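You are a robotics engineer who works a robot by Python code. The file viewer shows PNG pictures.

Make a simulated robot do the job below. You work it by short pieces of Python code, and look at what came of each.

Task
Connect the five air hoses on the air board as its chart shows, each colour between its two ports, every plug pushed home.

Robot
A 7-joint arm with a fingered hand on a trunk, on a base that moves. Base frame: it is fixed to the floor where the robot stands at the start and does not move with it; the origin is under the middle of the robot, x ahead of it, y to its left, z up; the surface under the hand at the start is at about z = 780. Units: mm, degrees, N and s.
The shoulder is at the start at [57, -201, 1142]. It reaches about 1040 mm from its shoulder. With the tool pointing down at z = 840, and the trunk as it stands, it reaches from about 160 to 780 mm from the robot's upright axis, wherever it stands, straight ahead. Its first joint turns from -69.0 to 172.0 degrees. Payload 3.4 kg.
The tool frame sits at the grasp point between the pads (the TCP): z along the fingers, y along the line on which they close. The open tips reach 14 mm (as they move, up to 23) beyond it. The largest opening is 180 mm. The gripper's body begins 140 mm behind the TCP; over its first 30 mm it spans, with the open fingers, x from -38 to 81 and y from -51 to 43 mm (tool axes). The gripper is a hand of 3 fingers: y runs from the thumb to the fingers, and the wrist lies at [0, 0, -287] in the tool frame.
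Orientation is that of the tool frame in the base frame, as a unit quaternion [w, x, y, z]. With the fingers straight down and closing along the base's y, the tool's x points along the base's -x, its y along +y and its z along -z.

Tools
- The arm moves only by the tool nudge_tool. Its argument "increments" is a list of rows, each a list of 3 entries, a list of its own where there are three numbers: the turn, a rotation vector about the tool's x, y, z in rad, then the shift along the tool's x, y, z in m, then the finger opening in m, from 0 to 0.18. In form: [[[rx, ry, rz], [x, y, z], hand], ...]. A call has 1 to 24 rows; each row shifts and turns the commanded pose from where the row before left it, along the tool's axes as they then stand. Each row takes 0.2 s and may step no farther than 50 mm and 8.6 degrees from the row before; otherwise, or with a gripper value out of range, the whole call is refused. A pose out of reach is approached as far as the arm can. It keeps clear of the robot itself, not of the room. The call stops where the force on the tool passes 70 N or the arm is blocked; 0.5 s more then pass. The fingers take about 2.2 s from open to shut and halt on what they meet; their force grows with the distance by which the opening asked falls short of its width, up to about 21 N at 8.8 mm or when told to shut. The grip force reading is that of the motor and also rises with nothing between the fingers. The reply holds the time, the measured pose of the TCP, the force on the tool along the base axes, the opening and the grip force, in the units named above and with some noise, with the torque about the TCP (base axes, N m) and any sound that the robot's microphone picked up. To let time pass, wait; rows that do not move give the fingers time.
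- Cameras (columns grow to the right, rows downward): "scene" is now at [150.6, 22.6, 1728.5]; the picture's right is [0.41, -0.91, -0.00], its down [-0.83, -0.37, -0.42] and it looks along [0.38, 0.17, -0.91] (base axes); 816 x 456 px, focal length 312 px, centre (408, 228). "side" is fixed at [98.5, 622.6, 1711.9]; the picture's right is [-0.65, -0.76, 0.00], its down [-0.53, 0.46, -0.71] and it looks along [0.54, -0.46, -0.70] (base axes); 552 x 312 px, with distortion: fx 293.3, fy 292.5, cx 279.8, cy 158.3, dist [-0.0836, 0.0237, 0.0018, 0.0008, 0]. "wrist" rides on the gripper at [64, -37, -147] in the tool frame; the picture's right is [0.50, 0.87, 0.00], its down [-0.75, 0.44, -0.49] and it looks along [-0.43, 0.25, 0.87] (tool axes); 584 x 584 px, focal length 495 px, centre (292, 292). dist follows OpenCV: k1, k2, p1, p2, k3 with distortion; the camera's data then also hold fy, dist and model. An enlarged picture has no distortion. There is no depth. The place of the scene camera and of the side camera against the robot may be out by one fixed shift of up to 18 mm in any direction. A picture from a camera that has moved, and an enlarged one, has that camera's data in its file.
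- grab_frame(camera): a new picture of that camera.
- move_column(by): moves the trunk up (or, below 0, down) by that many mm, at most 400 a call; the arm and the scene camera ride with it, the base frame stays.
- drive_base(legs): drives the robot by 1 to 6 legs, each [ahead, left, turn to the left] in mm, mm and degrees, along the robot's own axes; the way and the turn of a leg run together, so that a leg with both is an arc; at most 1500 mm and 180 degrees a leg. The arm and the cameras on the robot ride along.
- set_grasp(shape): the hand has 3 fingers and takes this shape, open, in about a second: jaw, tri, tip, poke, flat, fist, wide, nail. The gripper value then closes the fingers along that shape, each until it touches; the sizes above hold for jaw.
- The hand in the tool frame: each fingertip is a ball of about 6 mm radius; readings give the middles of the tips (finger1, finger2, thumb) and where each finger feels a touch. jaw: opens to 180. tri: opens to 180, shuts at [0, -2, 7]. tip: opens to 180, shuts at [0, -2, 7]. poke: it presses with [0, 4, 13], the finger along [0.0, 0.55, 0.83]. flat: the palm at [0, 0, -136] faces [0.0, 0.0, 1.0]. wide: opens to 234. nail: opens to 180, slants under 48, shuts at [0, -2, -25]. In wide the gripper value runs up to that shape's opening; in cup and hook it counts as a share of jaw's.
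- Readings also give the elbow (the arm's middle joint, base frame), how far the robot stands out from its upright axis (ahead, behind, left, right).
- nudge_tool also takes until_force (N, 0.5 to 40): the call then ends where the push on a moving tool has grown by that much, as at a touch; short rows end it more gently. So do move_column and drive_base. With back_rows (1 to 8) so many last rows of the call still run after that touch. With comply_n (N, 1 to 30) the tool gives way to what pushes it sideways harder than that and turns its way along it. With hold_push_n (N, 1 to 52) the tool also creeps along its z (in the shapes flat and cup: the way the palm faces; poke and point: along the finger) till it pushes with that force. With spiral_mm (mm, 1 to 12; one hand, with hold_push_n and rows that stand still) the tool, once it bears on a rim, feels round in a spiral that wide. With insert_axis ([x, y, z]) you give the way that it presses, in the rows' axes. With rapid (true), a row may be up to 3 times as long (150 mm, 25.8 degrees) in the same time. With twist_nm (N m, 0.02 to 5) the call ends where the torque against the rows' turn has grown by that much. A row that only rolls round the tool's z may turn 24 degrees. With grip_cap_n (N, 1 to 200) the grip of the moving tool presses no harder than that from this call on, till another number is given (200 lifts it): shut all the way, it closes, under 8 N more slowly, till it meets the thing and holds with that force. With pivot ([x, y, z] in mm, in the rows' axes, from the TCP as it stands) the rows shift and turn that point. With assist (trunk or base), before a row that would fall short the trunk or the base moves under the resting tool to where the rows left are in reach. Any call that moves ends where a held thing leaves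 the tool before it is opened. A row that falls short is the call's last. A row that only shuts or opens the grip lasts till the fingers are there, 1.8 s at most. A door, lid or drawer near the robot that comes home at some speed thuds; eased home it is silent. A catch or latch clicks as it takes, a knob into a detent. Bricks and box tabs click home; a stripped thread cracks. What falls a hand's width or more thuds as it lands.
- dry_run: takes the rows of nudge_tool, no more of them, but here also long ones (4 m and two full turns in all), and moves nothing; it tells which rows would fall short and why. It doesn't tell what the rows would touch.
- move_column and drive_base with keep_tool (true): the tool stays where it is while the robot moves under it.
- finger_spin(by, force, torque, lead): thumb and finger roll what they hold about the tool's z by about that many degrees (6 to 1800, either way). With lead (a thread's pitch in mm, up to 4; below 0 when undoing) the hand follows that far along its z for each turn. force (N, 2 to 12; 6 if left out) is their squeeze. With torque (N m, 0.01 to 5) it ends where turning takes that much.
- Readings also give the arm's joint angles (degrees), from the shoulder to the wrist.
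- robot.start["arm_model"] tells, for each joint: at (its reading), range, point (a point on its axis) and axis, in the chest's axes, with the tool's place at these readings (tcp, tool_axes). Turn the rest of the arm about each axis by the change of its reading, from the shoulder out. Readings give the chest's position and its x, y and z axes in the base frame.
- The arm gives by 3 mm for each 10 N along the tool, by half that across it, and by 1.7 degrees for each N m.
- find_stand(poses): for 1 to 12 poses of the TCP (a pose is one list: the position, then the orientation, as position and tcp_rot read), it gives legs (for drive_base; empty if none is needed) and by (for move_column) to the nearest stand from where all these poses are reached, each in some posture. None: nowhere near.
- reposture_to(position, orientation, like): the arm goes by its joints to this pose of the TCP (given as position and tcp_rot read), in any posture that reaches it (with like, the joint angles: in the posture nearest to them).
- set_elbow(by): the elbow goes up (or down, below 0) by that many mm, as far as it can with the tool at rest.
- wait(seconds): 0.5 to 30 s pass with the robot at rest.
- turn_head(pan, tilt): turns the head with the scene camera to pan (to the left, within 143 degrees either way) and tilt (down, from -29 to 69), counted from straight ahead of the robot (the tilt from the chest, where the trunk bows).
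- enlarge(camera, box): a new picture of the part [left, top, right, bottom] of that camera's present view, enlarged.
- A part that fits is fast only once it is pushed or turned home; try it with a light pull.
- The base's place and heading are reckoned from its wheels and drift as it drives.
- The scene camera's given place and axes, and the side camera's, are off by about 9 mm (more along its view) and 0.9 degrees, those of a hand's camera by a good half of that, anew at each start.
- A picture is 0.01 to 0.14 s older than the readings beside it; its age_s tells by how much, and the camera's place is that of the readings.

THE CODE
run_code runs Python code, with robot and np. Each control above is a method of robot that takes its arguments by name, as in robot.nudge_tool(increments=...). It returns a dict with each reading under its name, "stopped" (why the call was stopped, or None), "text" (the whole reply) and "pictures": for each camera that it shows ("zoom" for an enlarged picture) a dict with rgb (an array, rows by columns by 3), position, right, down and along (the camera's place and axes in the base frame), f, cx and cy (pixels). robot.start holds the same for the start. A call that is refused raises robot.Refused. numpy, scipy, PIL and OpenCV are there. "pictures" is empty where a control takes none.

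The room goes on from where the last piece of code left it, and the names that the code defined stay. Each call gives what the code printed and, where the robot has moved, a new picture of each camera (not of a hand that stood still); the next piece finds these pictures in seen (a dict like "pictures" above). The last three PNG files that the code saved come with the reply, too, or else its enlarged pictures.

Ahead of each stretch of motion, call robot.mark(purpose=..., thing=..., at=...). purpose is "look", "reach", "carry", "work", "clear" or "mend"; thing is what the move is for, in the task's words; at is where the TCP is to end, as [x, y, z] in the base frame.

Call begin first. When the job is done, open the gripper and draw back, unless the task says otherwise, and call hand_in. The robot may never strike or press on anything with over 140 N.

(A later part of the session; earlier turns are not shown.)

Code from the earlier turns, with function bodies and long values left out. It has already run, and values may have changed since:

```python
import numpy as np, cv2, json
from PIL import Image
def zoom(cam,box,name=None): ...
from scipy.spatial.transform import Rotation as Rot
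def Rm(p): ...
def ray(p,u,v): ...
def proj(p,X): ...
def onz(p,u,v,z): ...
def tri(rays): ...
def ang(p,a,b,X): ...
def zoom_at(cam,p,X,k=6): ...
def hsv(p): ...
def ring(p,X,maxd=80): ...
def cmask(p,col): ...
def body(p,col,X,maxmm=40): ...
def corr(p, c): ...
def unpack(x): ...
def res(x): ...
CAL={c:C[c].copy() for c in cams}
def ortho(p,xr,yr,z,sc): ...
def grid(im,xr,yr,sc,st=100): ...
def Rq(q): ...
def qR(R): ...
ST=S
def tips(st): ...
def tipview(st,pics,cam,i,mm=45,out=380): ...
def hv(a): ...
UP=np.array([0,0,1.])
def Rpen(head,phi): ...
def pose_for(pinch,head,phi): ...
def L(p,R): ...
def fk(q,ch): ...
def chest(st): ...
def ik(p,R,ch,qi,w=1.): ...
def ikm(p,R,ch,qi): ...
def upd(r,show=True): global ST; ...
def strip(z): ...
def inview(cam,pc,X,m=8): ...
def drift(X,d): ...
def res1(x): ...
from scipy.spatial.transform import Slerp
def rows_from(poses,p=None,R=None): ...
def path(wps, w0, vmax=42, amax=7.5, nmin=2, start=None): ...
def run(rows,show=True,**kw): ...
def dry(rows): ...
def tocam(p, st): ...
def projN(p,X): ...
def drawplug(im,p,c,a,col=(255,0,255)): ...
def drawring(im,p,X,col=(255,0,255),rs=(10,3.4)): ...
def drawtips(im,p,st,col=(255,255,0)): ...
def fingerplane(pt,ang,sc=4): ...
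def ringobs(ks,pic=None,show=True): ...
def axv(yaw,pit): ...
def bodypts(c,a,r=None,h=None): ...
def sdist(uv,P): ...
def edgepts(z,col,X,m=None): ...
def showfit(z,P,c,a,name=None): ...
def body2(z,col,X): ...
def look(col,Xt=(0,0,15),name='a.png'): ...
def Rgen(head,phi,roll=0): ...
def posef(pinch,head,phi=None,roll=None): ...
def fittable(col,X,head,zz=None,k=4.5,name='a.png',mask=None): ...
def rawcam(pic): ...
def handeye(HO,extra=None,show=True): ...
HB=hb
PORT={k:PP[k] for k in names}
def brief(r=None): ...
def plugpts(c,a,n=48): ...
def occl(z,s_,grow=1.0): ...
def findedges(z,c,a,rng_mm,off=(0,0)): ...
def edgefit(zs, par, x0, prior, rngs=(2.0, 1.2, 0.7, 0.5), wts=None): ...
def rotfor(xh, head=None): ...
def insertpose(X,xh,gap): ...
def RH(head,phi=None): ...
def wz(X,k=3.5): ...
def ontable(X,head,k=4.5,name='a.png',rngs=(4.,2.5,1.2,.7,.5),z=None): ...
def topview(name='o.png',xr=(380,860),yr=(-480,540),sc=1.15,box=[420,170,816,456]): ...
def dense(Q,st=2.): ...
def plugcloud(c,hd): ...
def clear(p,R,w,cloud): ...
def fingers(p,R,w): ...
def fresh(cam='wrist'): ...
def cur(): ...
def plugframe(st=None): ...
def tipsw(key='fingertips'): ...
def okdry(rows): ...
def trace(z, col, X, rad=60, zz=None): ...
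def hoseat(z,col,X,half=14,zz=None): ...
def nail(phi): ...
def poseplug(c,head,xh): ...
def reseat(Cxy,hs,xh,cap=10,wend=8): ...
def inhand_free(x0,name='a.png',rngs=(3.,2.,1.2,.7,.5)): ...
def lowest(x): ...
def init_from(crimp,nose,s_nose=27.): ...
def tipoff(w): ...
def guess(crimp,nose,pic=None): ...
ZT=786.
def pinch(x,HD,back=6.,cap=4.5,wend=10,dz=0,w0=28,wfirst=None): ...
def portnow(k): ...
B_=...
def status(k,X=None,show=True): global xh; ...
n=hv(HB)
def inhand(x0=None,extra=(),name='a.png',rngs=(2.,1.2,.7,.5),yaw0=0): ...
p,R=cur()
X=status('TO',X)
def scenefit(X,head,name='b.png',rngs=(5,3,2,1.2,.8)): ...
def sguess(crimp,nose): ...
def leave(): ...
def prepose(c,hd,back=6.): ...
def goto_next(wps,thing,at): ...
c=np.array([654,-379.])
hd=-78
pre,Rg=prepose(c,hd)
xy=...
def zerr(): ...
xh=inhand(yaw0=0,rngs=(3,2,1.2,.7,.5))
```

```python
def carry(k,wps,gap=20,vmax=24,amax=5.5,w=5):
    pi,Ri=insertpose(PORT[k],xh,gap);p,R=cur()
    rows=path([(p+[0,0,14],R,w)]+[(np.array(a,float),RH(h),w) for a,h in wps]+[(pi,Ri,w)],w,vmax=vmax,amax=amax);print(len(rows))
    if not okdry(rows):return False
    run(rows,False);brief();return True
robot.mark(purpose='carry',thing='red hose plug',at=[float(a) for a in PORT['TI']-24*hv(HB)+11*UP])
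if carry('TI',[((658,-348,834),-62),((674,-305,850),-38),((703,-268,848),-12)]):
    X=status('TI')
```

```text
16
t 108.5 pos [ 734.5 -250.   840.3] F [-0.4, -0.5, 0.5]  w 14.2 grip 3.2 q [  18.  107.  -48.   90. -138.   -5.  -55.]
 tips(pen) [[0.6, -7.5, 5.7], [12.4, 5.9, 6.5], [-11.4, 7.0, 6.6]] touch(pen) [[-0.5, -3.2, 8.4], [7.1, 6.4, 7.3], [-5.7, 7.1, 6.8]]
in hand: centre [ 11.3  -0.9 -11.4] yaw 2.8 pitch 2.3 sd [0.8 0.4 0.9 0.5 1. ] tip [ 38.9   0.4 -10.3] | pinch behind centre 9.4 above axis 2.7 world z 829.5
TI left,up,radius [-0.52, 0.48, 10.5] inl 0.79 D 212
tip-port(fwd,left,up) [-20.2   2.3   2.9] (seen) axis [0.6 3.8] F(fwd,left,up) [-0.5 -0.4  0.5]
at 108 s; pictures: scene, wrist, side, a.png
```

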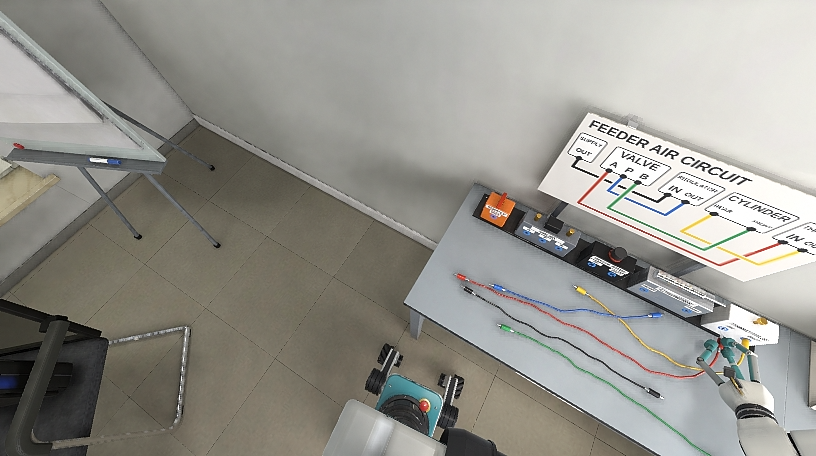

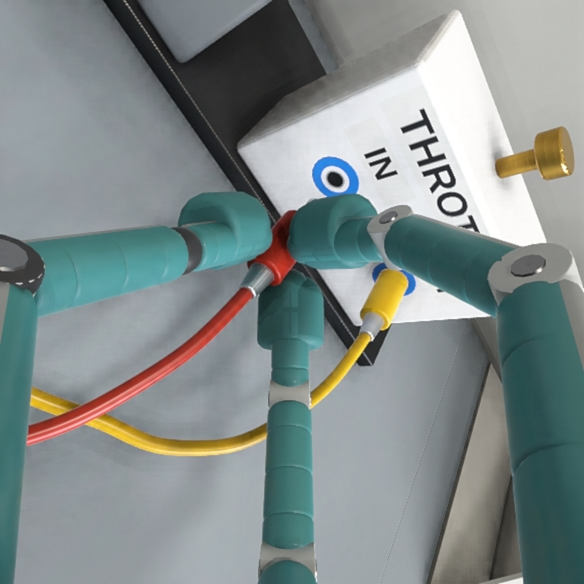

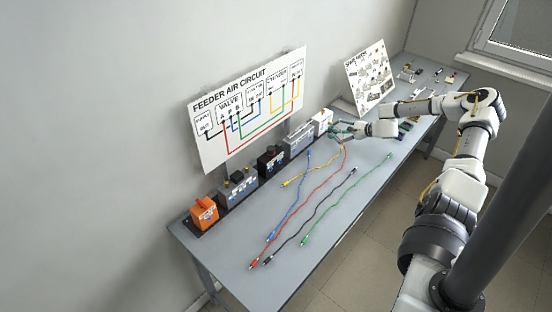

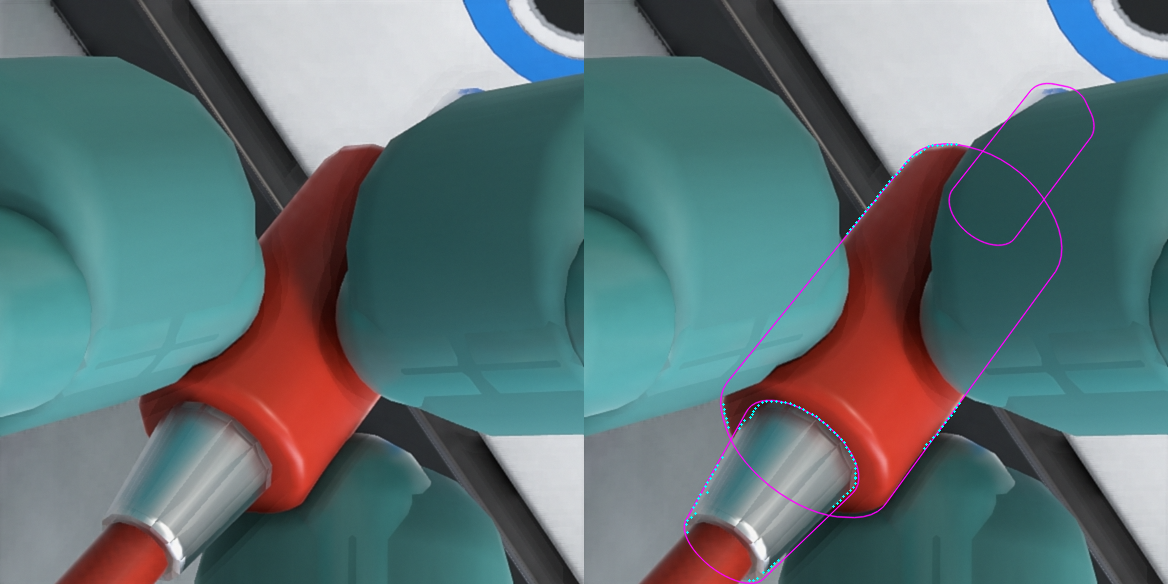

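```python
def lineup(k,X,gap=5,w=5):
    pi,Ri=insertpose(X,xh,gap);p,R=cur();mid=pi-((pi-p)@n)*.45*n
    Rm_=Slerp([0,1],Rot.from_matrix([R,Ri]))(.7).as_matrix()
    run(rows_from([(mid,Rm_,w),(pi,Ri,w)]),False);brief();return status(k,X)
robot.mark(purpose='work',thing='red hose plug into THROTTLE IN',at=[float(a) for a in PORT['TI']-22*n+8*UP])
X=lineup('TI',X)
```

```text
t 109.4 pos [ 750.3 -249.1  839.8] F [-0.5, -0.3, -0.1]  w 14.2 grip 2.7 q [  -2.  112.  -33.   88. -139.   -6.  -47.]
 tips(pen) [[0.6, -7.5, 5.7], [12.2, 5.7, 6.8], [-11.4, 7.0, 6.6]] touch(pen) [[-1.6, -3.7, 8.1], [7.4, 6.1, 7.1], [-6.3, 7.5, 6.6]]
in hand: centre [ 11.3  -1.  -11.3] yaw 2.0 pitch 2.6 sd [0.8 0.4 0.9 0.6 1.2] tip [ 38.8  -0.1 -10.1] | pinch behind centre 9.2 above axis 2.7 world z 827.2
TI left,up,radius [-0.46, -1.23, 10.54] inl 0.55 D 198
tip-port(fwd,left,up) [-5.3  0.   0.7] (seen) axis [-0.6  0.5] F(fwd,left,up) [-0.5 -0.2 -0.1]
at 109 s; pictures: scene, wrist, side, a.png
```

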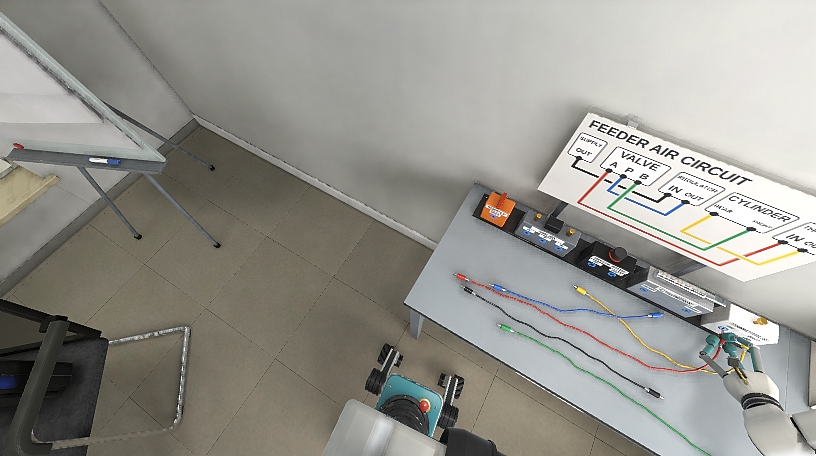

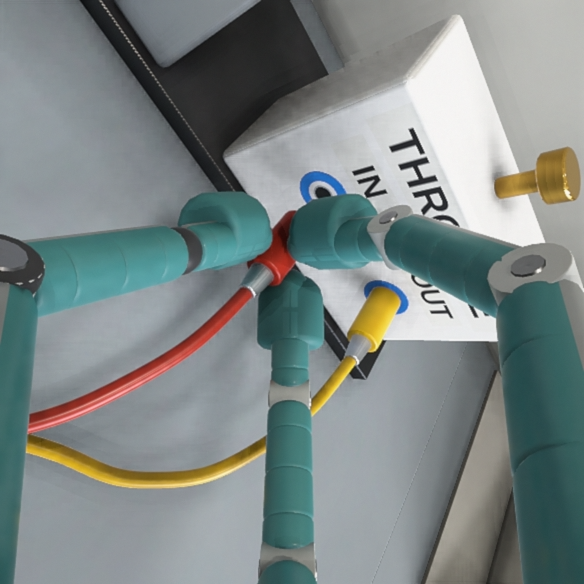

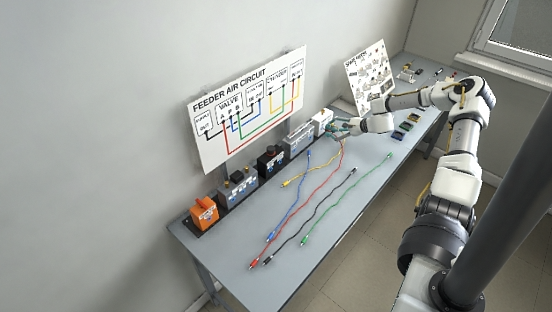

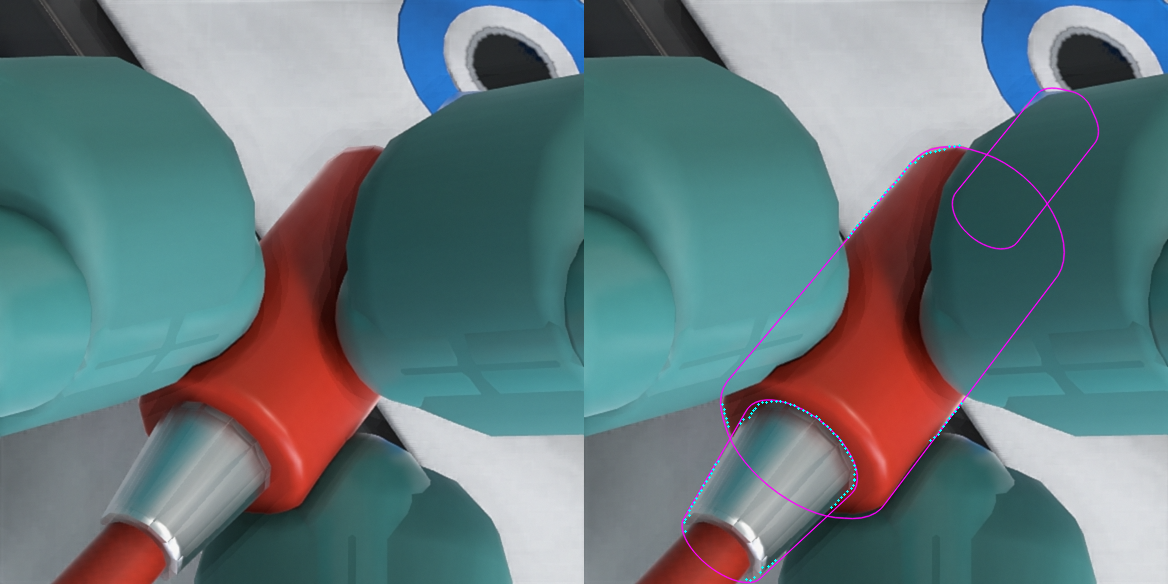

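```python
import inspect
X=status('TI',X)
Image.fromarray(fresh()['rgb']).save('w.png')
topview()
```

```text
in hand: centre [ 11.3  -1.1 -11.3] yaw 2.1 pitch 2.7 sd [0.8 0.4 0.9 0.6 1.2] tip [ 38.9  -0.1 -10. ] | pinch behind centre 9.2 above axis 2.8 world z 827.1
TI left,up,radius [-0.46, -1.23, 10.54] inl 0.56 D 198
tip-port(fwd,left,up) [-5.2  0.   0.7] (seen) axis [-0.5  0.6] F(fwd,left,up) [-0.5 -0.2 -0.1]
at 109 s; pictures: a.png, w.png, o.png
```

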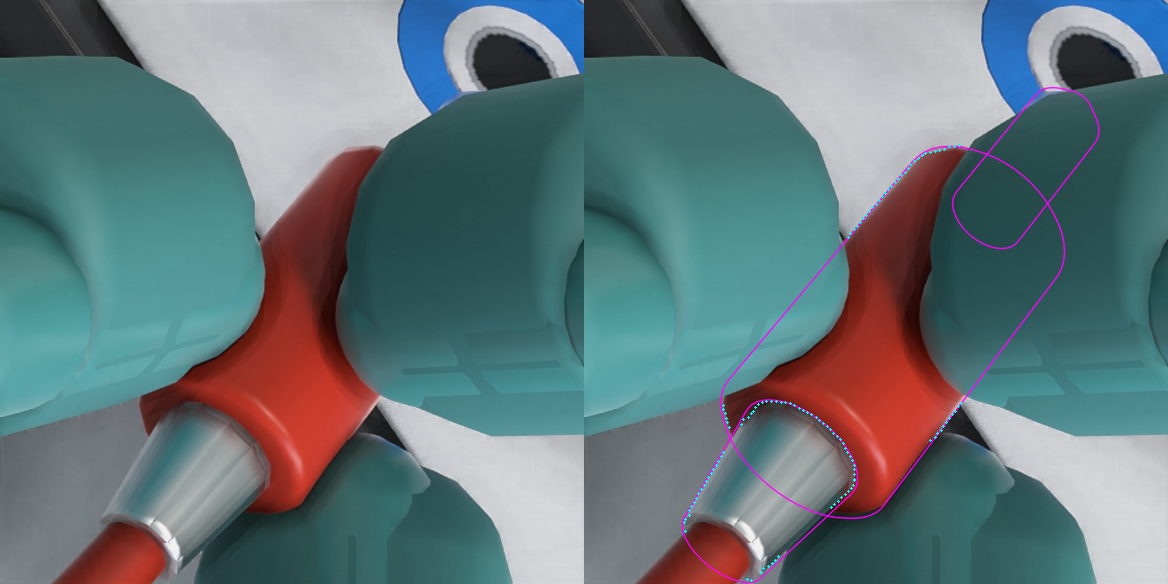

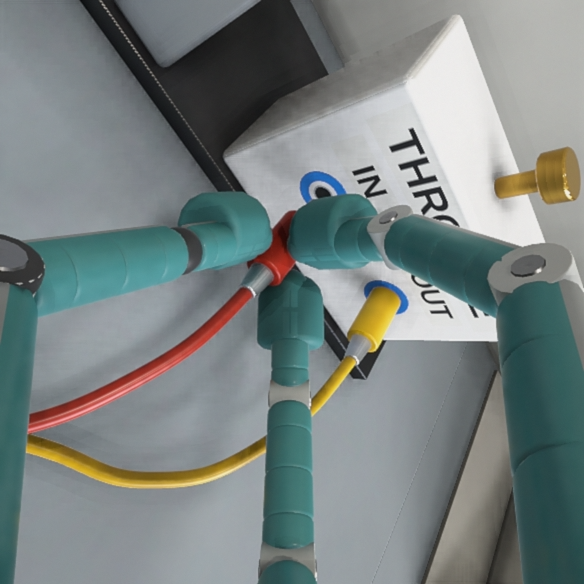

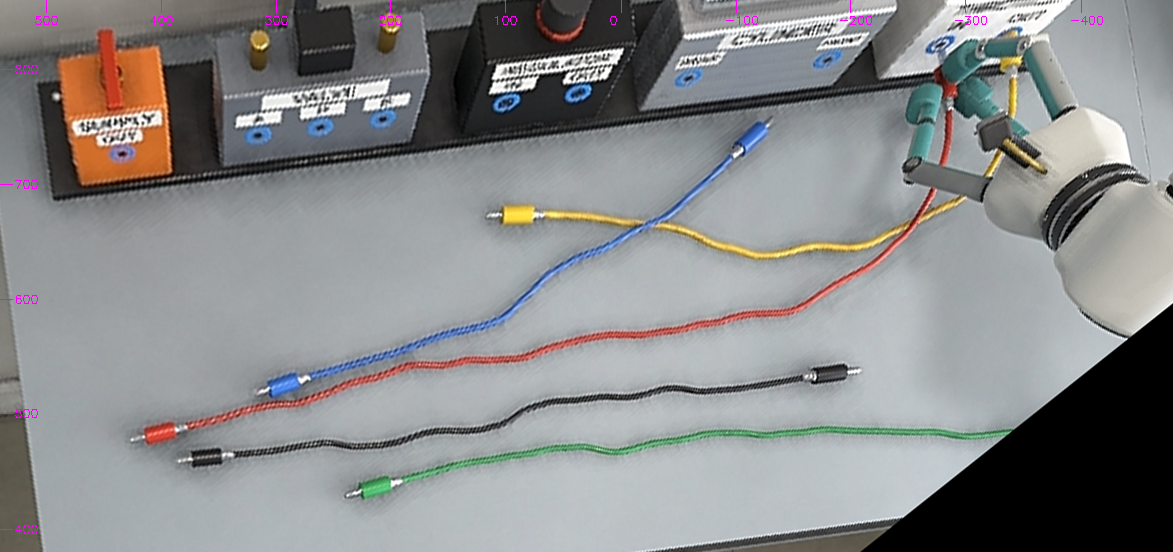

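```python
def feed(k,X,d=14.,dz=0,w=5,uf=4):
    p,R=cur();m=int(round(d/2))
    rows=rows_from([(p+d*(i+1)/m*n+dz*min(1,(i+1)/2)*UP,R,w) for i in range(m)],p,R)
    run(rows,False,until_force=uf);brief();print('moved',B_.T@(cur()[0]-p));return status(k,X)
X0=X.copy()
X=feed('TI',X,14,dz=-.2)
```

```text
t 111.7 pos [ 760.5 -247.3  839.3] F [-2.0, -0.6, -0.4]  w 13.6 grip 4.5 q [  -6.  112.  -29.   86. -139.   -6.  -45.]
 tips(pen) [[-0.0, -5.9, 4.9], [12.2, 5.7, 6.8], [-9.7, 6.0, 7.3]] touch(pen) [[-0.5, -2.4, 9.5], [7.1, 6.4, 6.2], [-6.4, 6.0, 7.0]]
 >> stopped in row 7: the force on the tool changed by as much as was asked; the commanded pose now lies on the row's line, as far along as the tool got
moved [11.7 -1.   0.5]
in hand: centre [ 11.3  -0.7 -10.9] yaw 2.7 pitch 8.1 sd [0.9 0.5 1.  0.6 0.9] tip [38.6  0.6 -7. ] | pinch behind centre 8.4 above axis 3.3 world z 828.1
TI left,up,radius [-1.53, 0.51, 10.51] inl 0.57 D 190
tip-port(fwd,left,up) [6.3 0.8 2.6] (seen) axis [0.1 6. ] F(fwd,left,up) [-2.1 -0.3 -0.4]
at 112 s; pictures: scene, wrist, side, a.png
```

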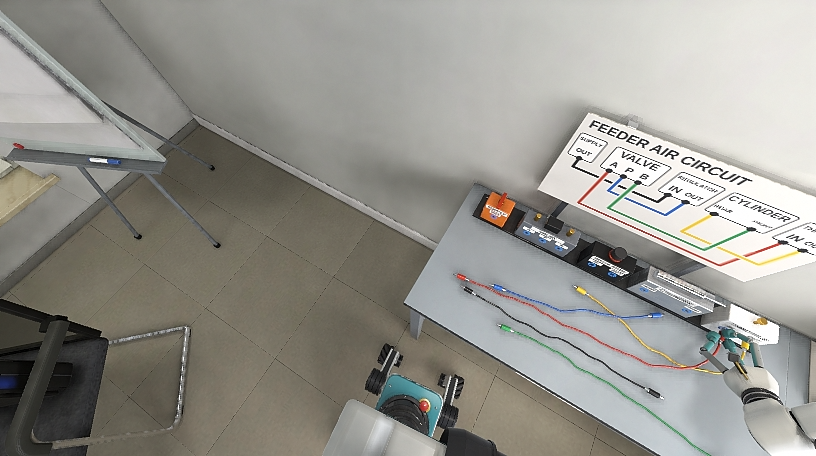

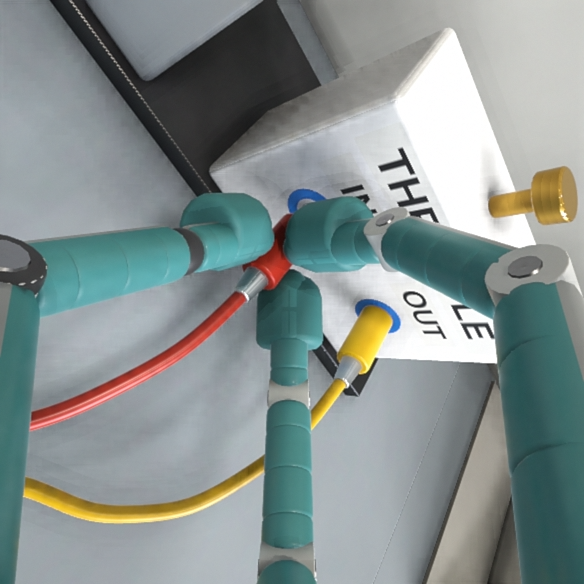

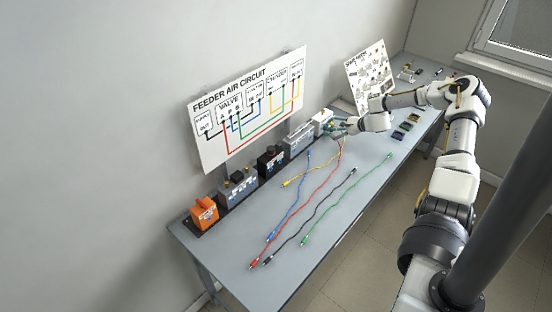

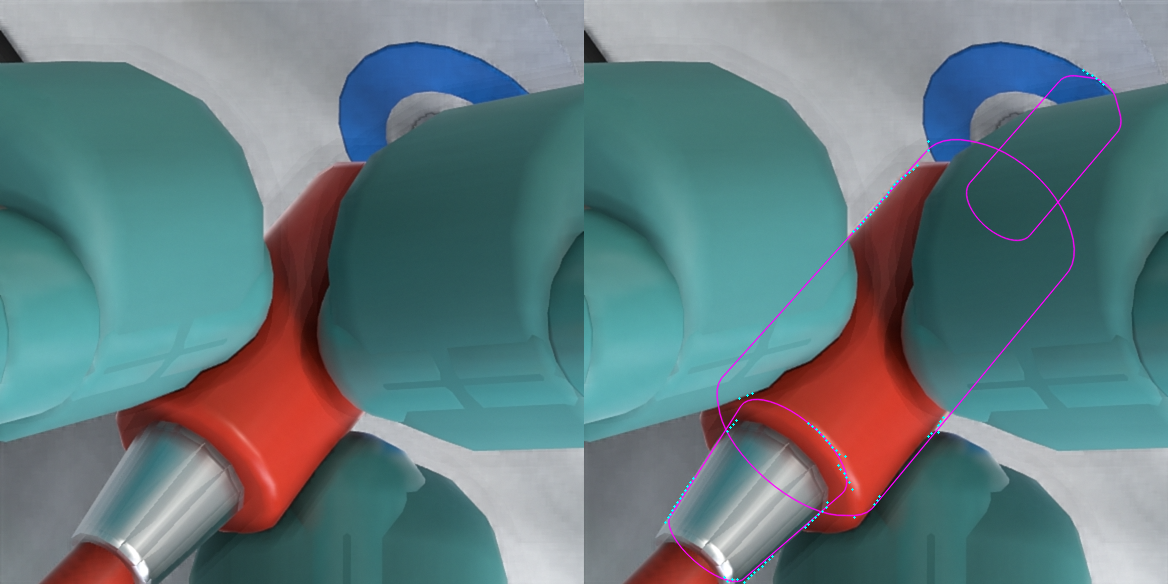

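```python
xh=inhand(np.array([7.5,-.8,-11.3,2,4.]),rngs=(2,1.2,.7,.5))
p,F=plugframe();tip=p+F@(xh[:3]+27.6*axv(xh[3],xh[4]))
print(B_.T@(tip-X0),B_.T@(tip-X),B_.T@(tip-PORT['TI']))
print(ST['text'])
Image.fromarray(zoom('wrist',[250,170,350,270])['rgb']).save('w.png')
```

```text
in hand: centre [ 10.5  -1.7 -13.1] yaw 2.1 pitch 5.9 sd [0.8 0.4 0.9 0.6 1.2] tip [ 37.9  -0.7 -10.3] | pinch behind centre 7.4 above axis 5.1 world z 825.9
[ 5.5 -1.5  1.1] [ 5.5 -0.5 -0.6] [ 5.5 -2.  -0.1]
clock: 111.7
position: [760.5, -247.3, 839.3]
tcp_rot: [0.101, 0.851, 0.269, 0.441]
contact_force: [-2.0, -0.6, -0.4]
wrist_torque: [0.01, 0.0, -0.02]
grip_width: 13.6
grasp_force: 4.5
shape: jaw
fingertips: [[5.1, 2.9, 4.9], [-11.0, 7.7, 6.8], [-0.3, -11.4, 7.3]]
touch: [[2.3, 0.8, 9.5], [-9.1, 2.9, 6.2], [-2.0, -8.5, 7.0]]
joint angles: [-6.1, 111.9, -28.8, 86.2, -139.1, -5.9, -45.4]
elbow: [275.3, -232.6, 1266.3]
joints allow a turn about the tool's z of: [240.0, -150.0]
trunk travel left (down, up): [-256.0, 286.0]
robot x, y, heading: [21.6, 282.5, 15.0]
stands out: [593.0, 287.0, 251.0, 752.0]
chest position: [60.4, 285.9, 1149.8]
chest axes: [[0.9594, 0.256, -0.1187], [-0.257, 0.9664, 0.0067], [0.1164, 0.0241, 0.9929]]
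head pan, tilt: [23.9, 65.2]
stopped in row 7: the force on the tool changed by as much as was asked; the commanded pose now lies on the row's line, as far along as the tool got
at 112 s; pictures: a.png, w.png
```

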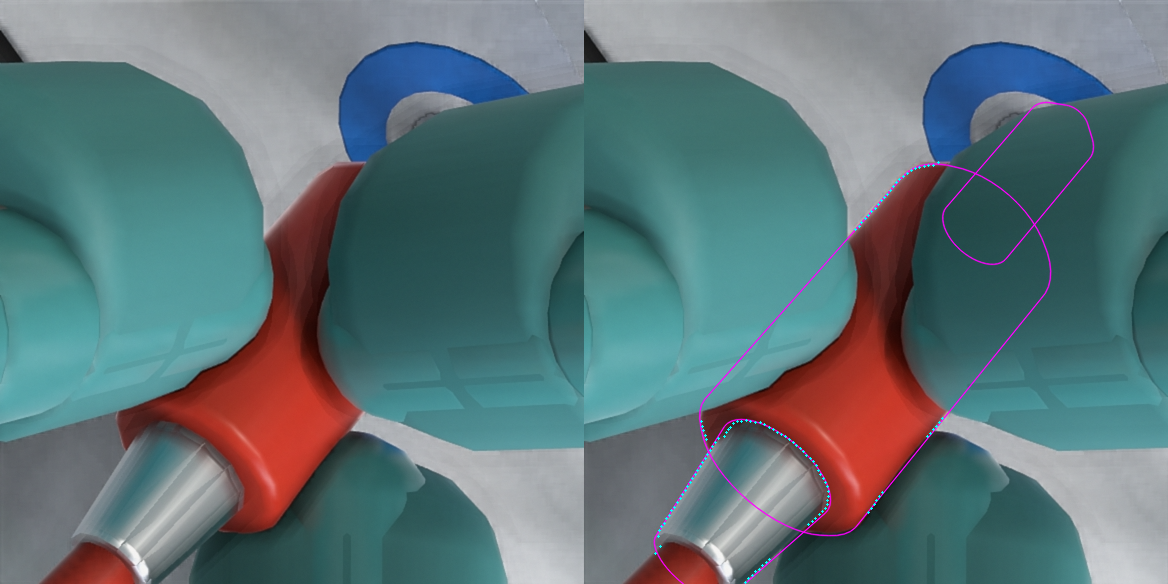

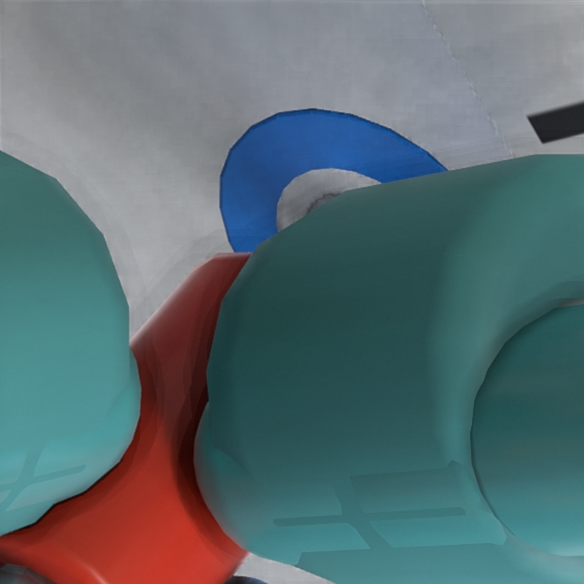

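```python
def feed(k,X,d=14.,dz=0,dl=0,w=5,uf=4,st=2.):
    p,R=cur();m=int(round(d/st))
    rows=rows_from([(p+d*(i+1)/m*n+(dz*UP+dl*B_[:,1])*min(1,(i+1)/2),R,w) for i in range(m)],p,R)
    run(rows,False,until_force=uf);brief();print('moved',B_.T@(cur()[0]-p))
def depth(k,X,x0=None,rngs=(3,2,1.2,.7,.5)):
    global xh
    xh=inhand(xh if x0 is None else np.array(x0,float),rngs=rngs);p,F=plugframe();tip=p+F@(xh[:3]+27.6*axv(xh[3],xh[4]))
    print('tip-port',B_.T@(tip-X),'axis',np.degrees(B_.T@F@axv(xh[3],xh[4]))[1:],'F',B_.T@np.array(ST.get('mean force',ST['contact_force'])))
X=(X0+PORT['TI'])/2
feed('TI',X,7.5,dz=-.3,dl=.3,uf=6.5,st=1.5);depth('TI',X)
```

```text
t 113.2 pos [ 767.3 -248.   840. ] F [-4.5, 0.1, 1.9]  w 13.5 grip 4.1 q [  -9.  112.  -26.   85. -139.   -6.  -44.]
 tips(pen) [[-0.4, -4.6, 4.6], [11.0, 4.4, 6.4], [-9.3, 6.4, 6.3]] touch(pen) [[0.4, -2.7, 11.5], [6.5, 4.8, 7.0], [-5.4, 5.7, 6.9]]
moved [6.2 1.8 0.2]
in hand: centre [10.5 -1.  -9.8] yaw 1.5 pitch -5.6 sd [1.1 0.6 1.3 1.2 2.5] tip [ 38.   -0.3 -12.5] | pinch behind centre 8.4 above axis 0.9 world z 829.5
tip-port [11.6  0.5 -1.5] axis [-1.2 -7.6] F [-4.4  0.7  1.9]
at 113 s; pictures: scene, wrist, side, a.png
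```

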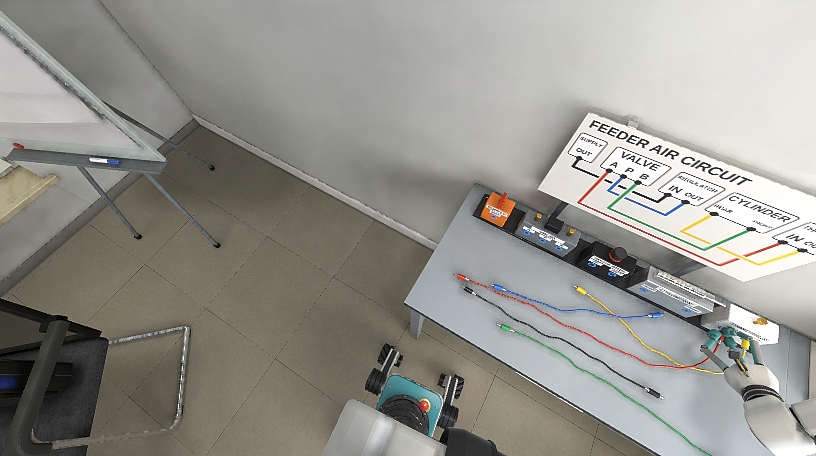

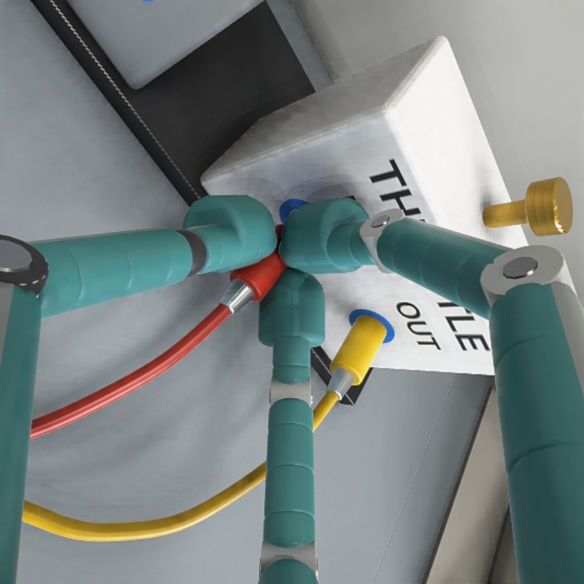

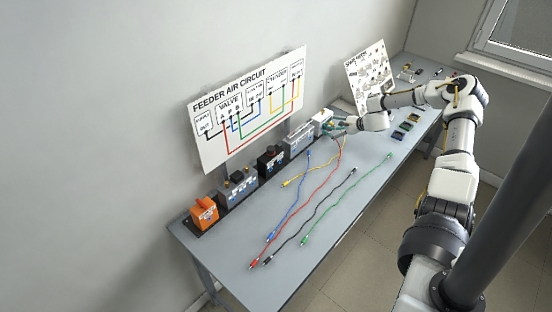

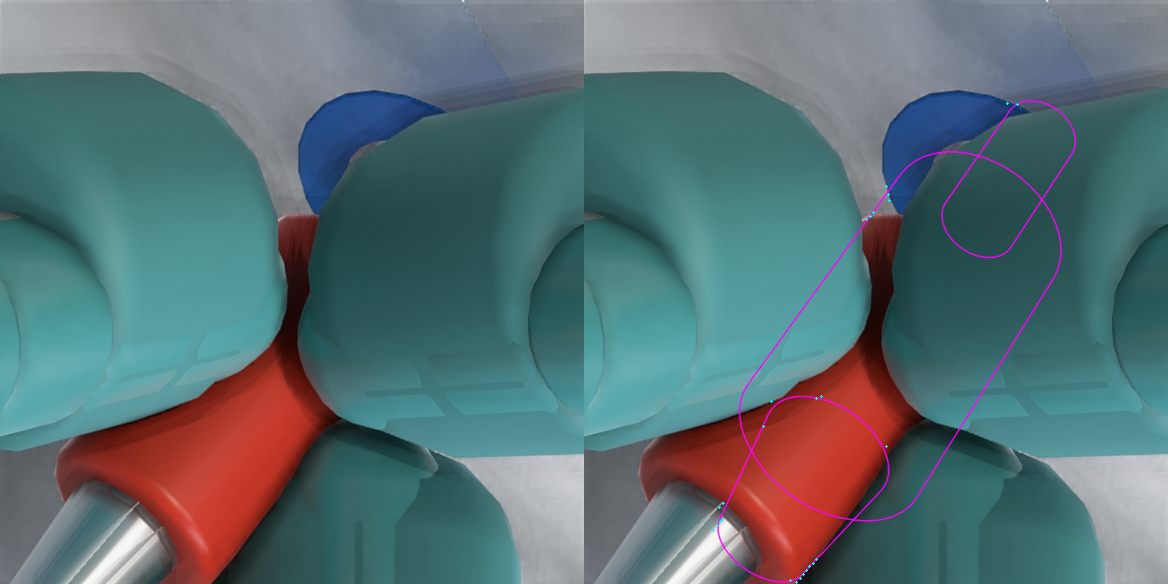

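```python
depth('TI',X,[3.5,-1.5,-13.5,2,7])
Image.fromarray(zoom('wrist',[200,170,400,370])['rgb']).save('w.png')
Image.fromarray(zoom('side',[305,105,365,150])['rgb']).save('s.png')
```

```text
in hand: centre [  4.   -1.7 -13.8] yaw 2.1 pitch 9.6 sd [0.9 0.5 1.2 0.7 1.6] tip [31.2 -0.7 -9.2] | pinch behind centre 0.8 above axis 5.9 world z 825.7
tip-port [5.  0.4 2. ] axis [-0.5  7.5] F [-4.4  0.7  1.9]
at 113 s; pictures: a.png, w.png, s.png
```

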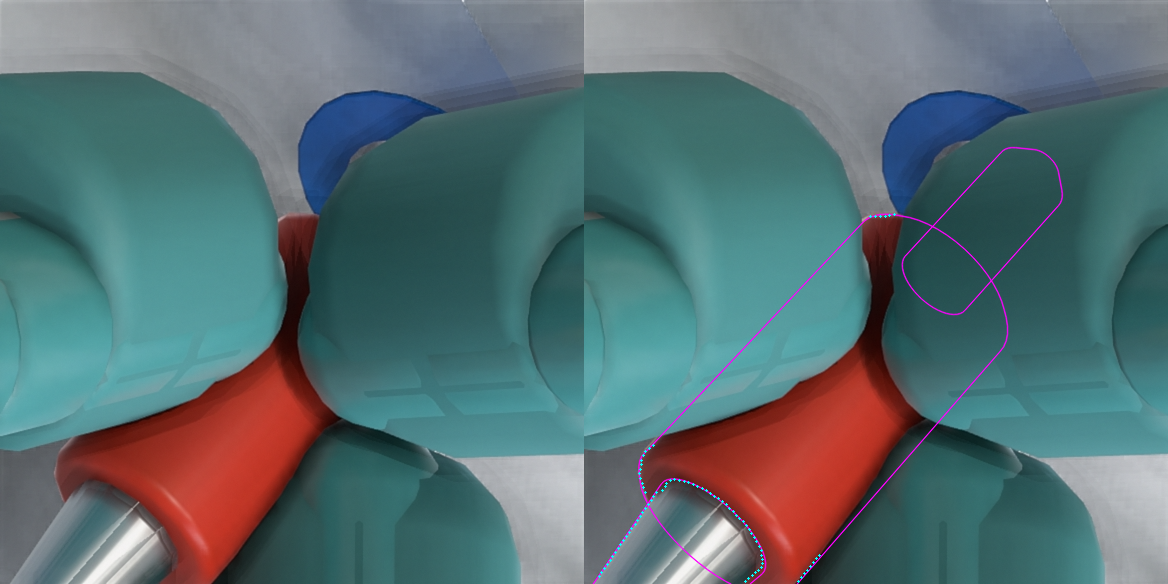

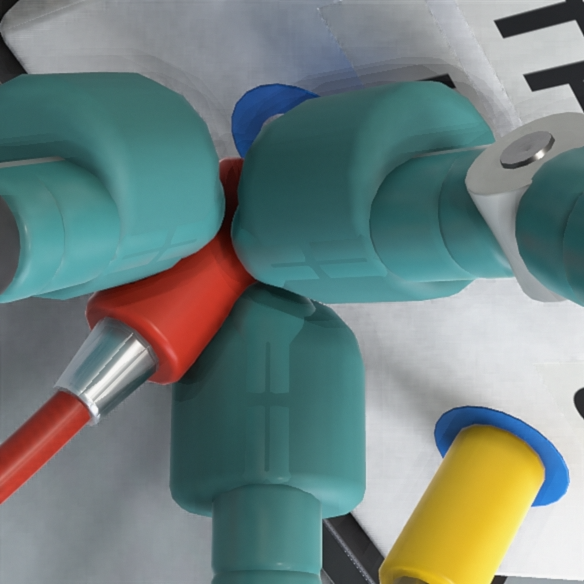

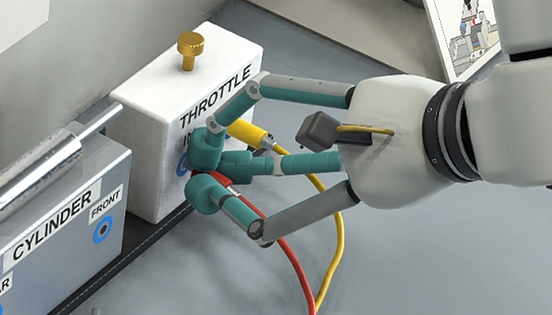

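```python
def regrip(dback,ddown,dl=0,wopen=22,cap=18):
    global xh
    p,R=cur();L=B_[:,1]
    ps=[(p,R,wopen),(p-.65*dback*n-.25*ddown*UP+dl*L,R,wopen),(p-dback*n-.7*ddown*UP+dl*L,R,wopen),(p-dback*n-ddown*UP+dl*L,R,wopen-2),(p-dback*n-ddown*UP+dl*L,R,2),(p-dback*n-ddown*UP+dl*L,R,2)]
    run(rows_from(ps,p,R),False,grip_cap_n=cap);brief();print('moved',B_.T@(cur()[0]-p))
    xh=np.array([xh[0]+dback,xh[1],-4.3,xh[3],2.])
regrip(6.5,8.,-.3)
depth('TI',X)
```

```text
t 117.1 pos [ 762.9 -248.3  832. ] F [-0.3, -0.3, 2.6] [-0.65, 0.31, 1.02] w 15.2 grip 12.3 q [  -7.  111.  -28.   85. -139.   -6.  -46.]
 tips(pen) [[0.6, -15.7, 6.2], [8.0, 4.3, 7.2], [-9.3, 6.4, 6.3]] touch(pen) [[0.1, -12.5, 9.6], [5.3, 3.5, 6.0], [-7.3, 4.3, 5.0]]
moved [-4.8 -1.7 -8.7]
in hand: centre [ 8.  -0.4 -4.2] yaw 1.4 pitch 4.4 sd [0.9 0.5 0.9 0.6 0.9] tip [35.5  0.2 -2.1] | pinch behind centre 5.6 above axis -3.6 world z 826.4
tip-port [ 4.7 -0.5  0.4] axis [-1.2  2.6] F [-0.6  0.4  1. ]
at 117 s; pictures: scene, wrist, side, a.png
```

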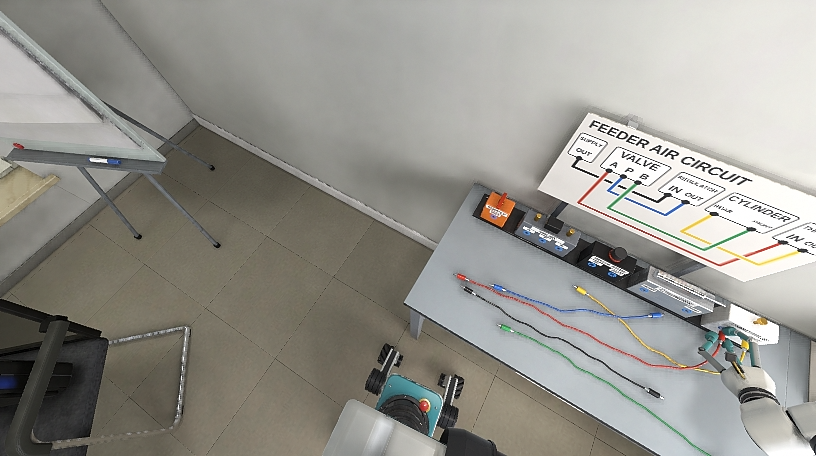

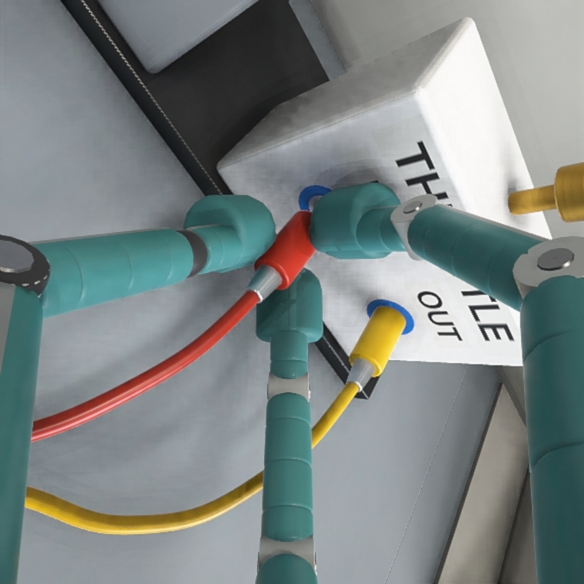

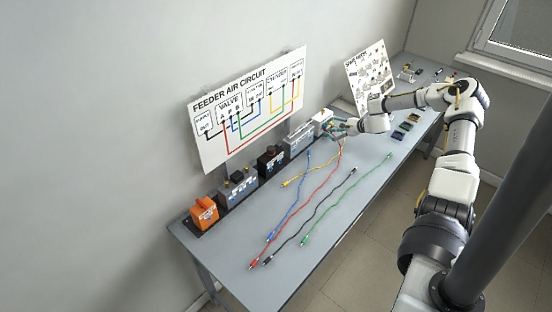

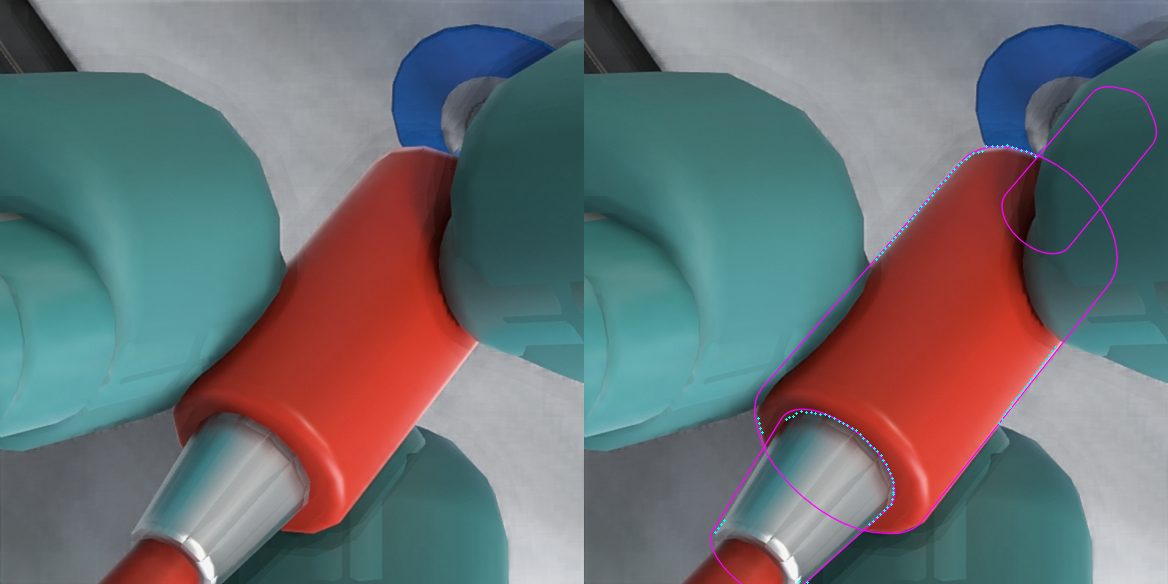

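```python
def push(d,dz=0,dl=0,uf=20,st=2.):
    p,R=cur();m=int(round(d/st))
    rows=rows_from([(p+d*(i+1)/m*n+(dz*UP+dl*B_[:,1])*min(1,(i+1)/2),R,2) for i in range(m)],p,R)
    run(rows,False,until_force=uf);brief();print('moved',B_.T@(cur()[0]-p))
push(17.,dz=1.2,dl=.4);depth('TI',X)
```

```text
t 119.1 pos [ 771.8 -247.1  832.6] F [-16.5, -1.6, 3.5]  w 15.9 grip 18.3 q [ -13.  112.  -23.   84. -139.   -6.  -44.]
 tips(pen) [[0.7, -12.8, 4.6], [8.5, 6.7, 5.9], [-9.3, 6.4, 6.3]] touch(pen) [[0.3, -10.0, 7.4], [4.9, 4.8, 5.1], [-6.6, 4.2, 5.3]]
moved [ 8.6 -0.7  0.1]
in hand: centre [ 5.3 -0.  -5. ] yaw 2.0 pitch 4.8 sd [0.7 0.4 0.8 0.5 0.9] tip [32.8  0.9 -2.7] | pinch behind centre 4.2 above axis -3.5 world z 825.7
tip-port [10.6 -0.4 -0.4] axis [-0.7  2.5] F [-16.6   0.6   3.5]
at 119 s; pictures: scene, wrist, side, a.png
```

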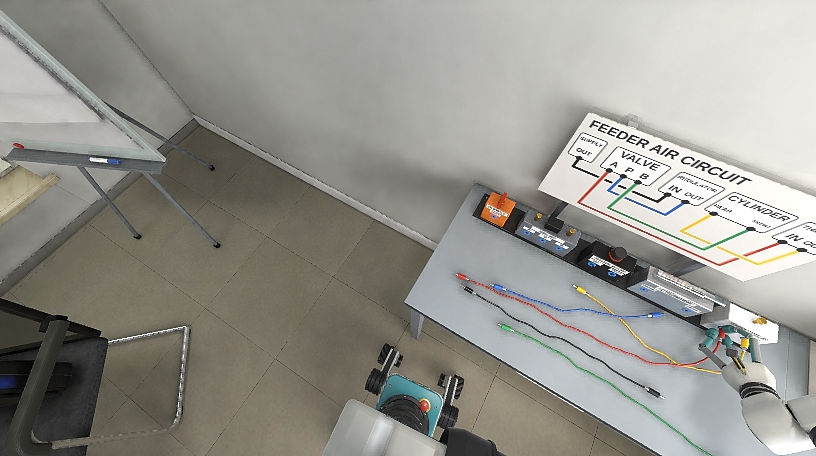

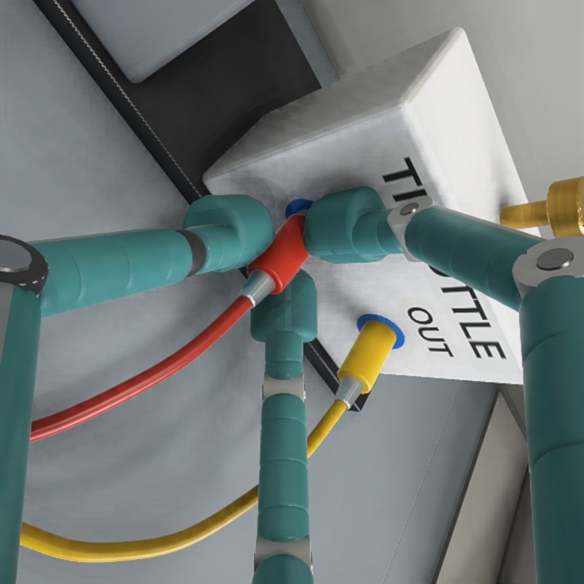

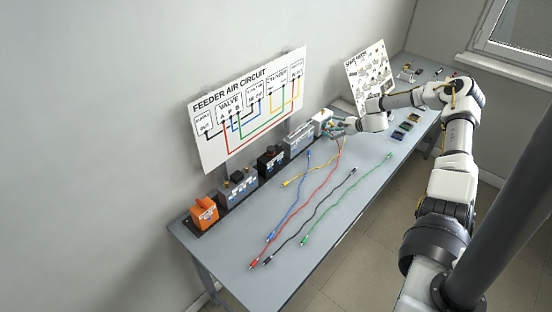

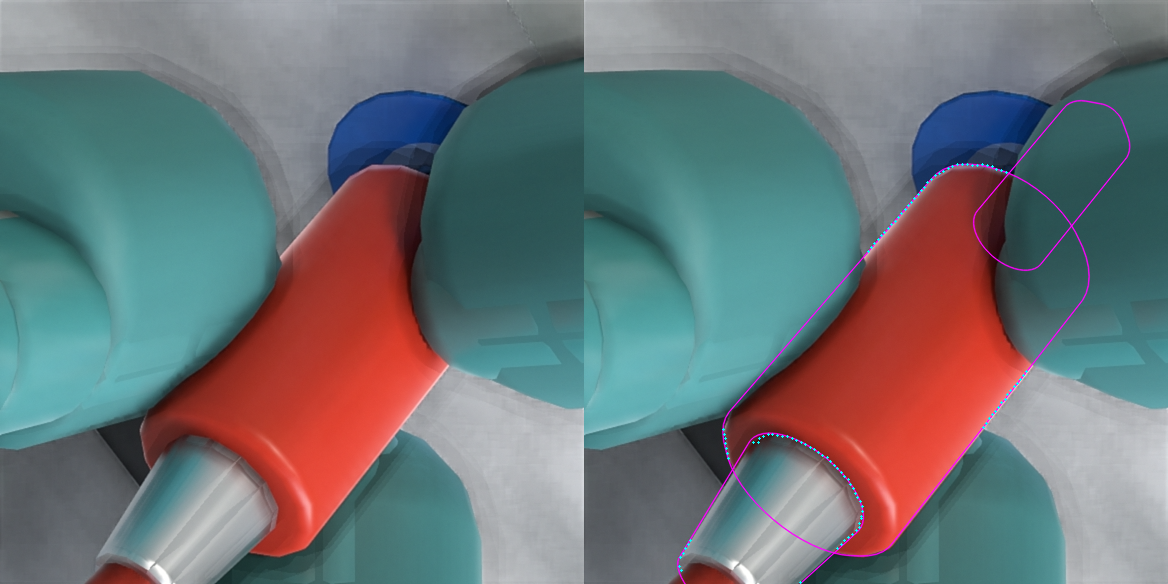

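```python
print(B_.T@np.array(ST['wrist_torque'])*1000)
Image.fromarray(zoom('wrist',[260,160,400,300])['rgb']).save('w.png')
Image.fromarray(zoom('side',[315,110,355,140])['rgb']).save('s.png')
Image.fromarray(zoom('scene',[690,310,770,370])['rgb']).save('c.png')
```

```text
[ 14.6 -42.3  30. ]
at 119 s; pictures: w.png, s.png, c.png
```

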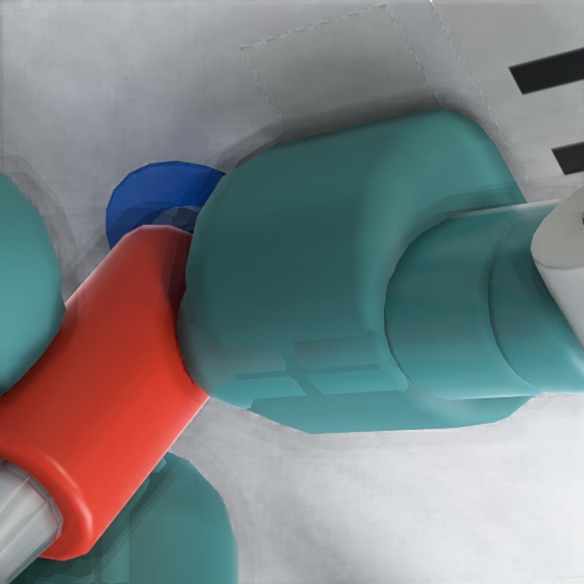

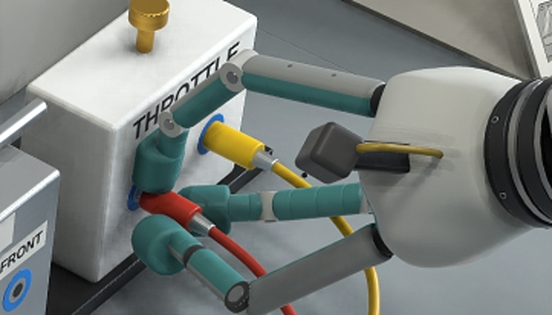

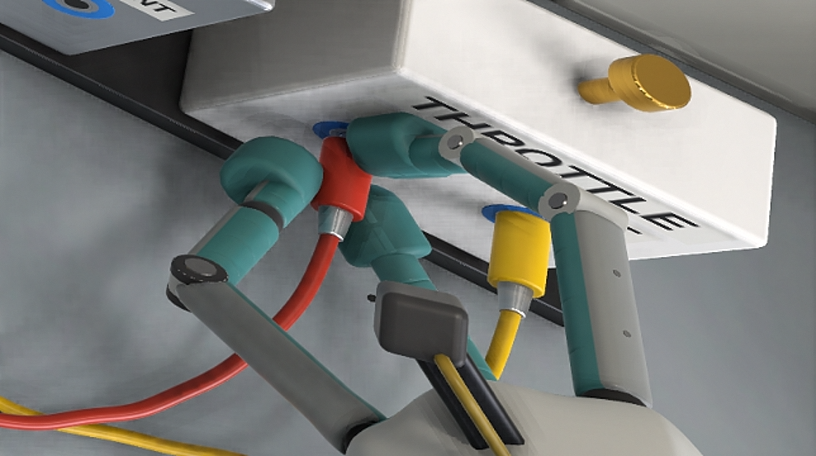

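```python
p,R=cur();u=1.0*UP
ps=[(p-6.5*n+u,R,2),(p-7.5*n+u,R,21),(p-11*n+u,R,21),(p-14.5*n+u,R,20),(p-14.5*n+u,R,2),(p-14.5*n+u,R,2)]
run(rows_from(ps,p,R),False,grip_cap_n=20);brief();print('moved',B_.T@(cur()[0]-p))
depth('TI',X,[11.5,-.3,-4.5,2,3])
```

```text
t 121.6 pos [ 765.9 -246.3  832.7] F [0.5, 1.7, 0.5] [-0.04, 0.88, 0.27] w 15.0 grip 14.2 q [  -8.  111.  -27.   85. -139.   -6.  -46.]
 tips(pen) [[0.7, -16.0, 5.2], [8.7, 4.6, 6.1], [-6.9, 3.9, 4.9]] touch(pen) [[0.5, -15.3, 12.3], [6.7, 3.4, 4.7], [-4.5, 2.8, 4.7]]
moved [-5.1  1.9  1. ]
in hand: centre [ 9.2 -1.8 -1.7] yaw 2.8 pitch -1.6 sd [0.9 0.5 0.9 0.6 0.8] tip [36.8 -0.5 -2.5] | pinch behind centre 6.8 above axis -5.1 world z 830.0
tip-port [9.5 0.  1. ] axis [ 0.4 -3.5] F [0.1 0.9 0.3]
at 122 s; pictures: scene, wrist, side, a.png
```

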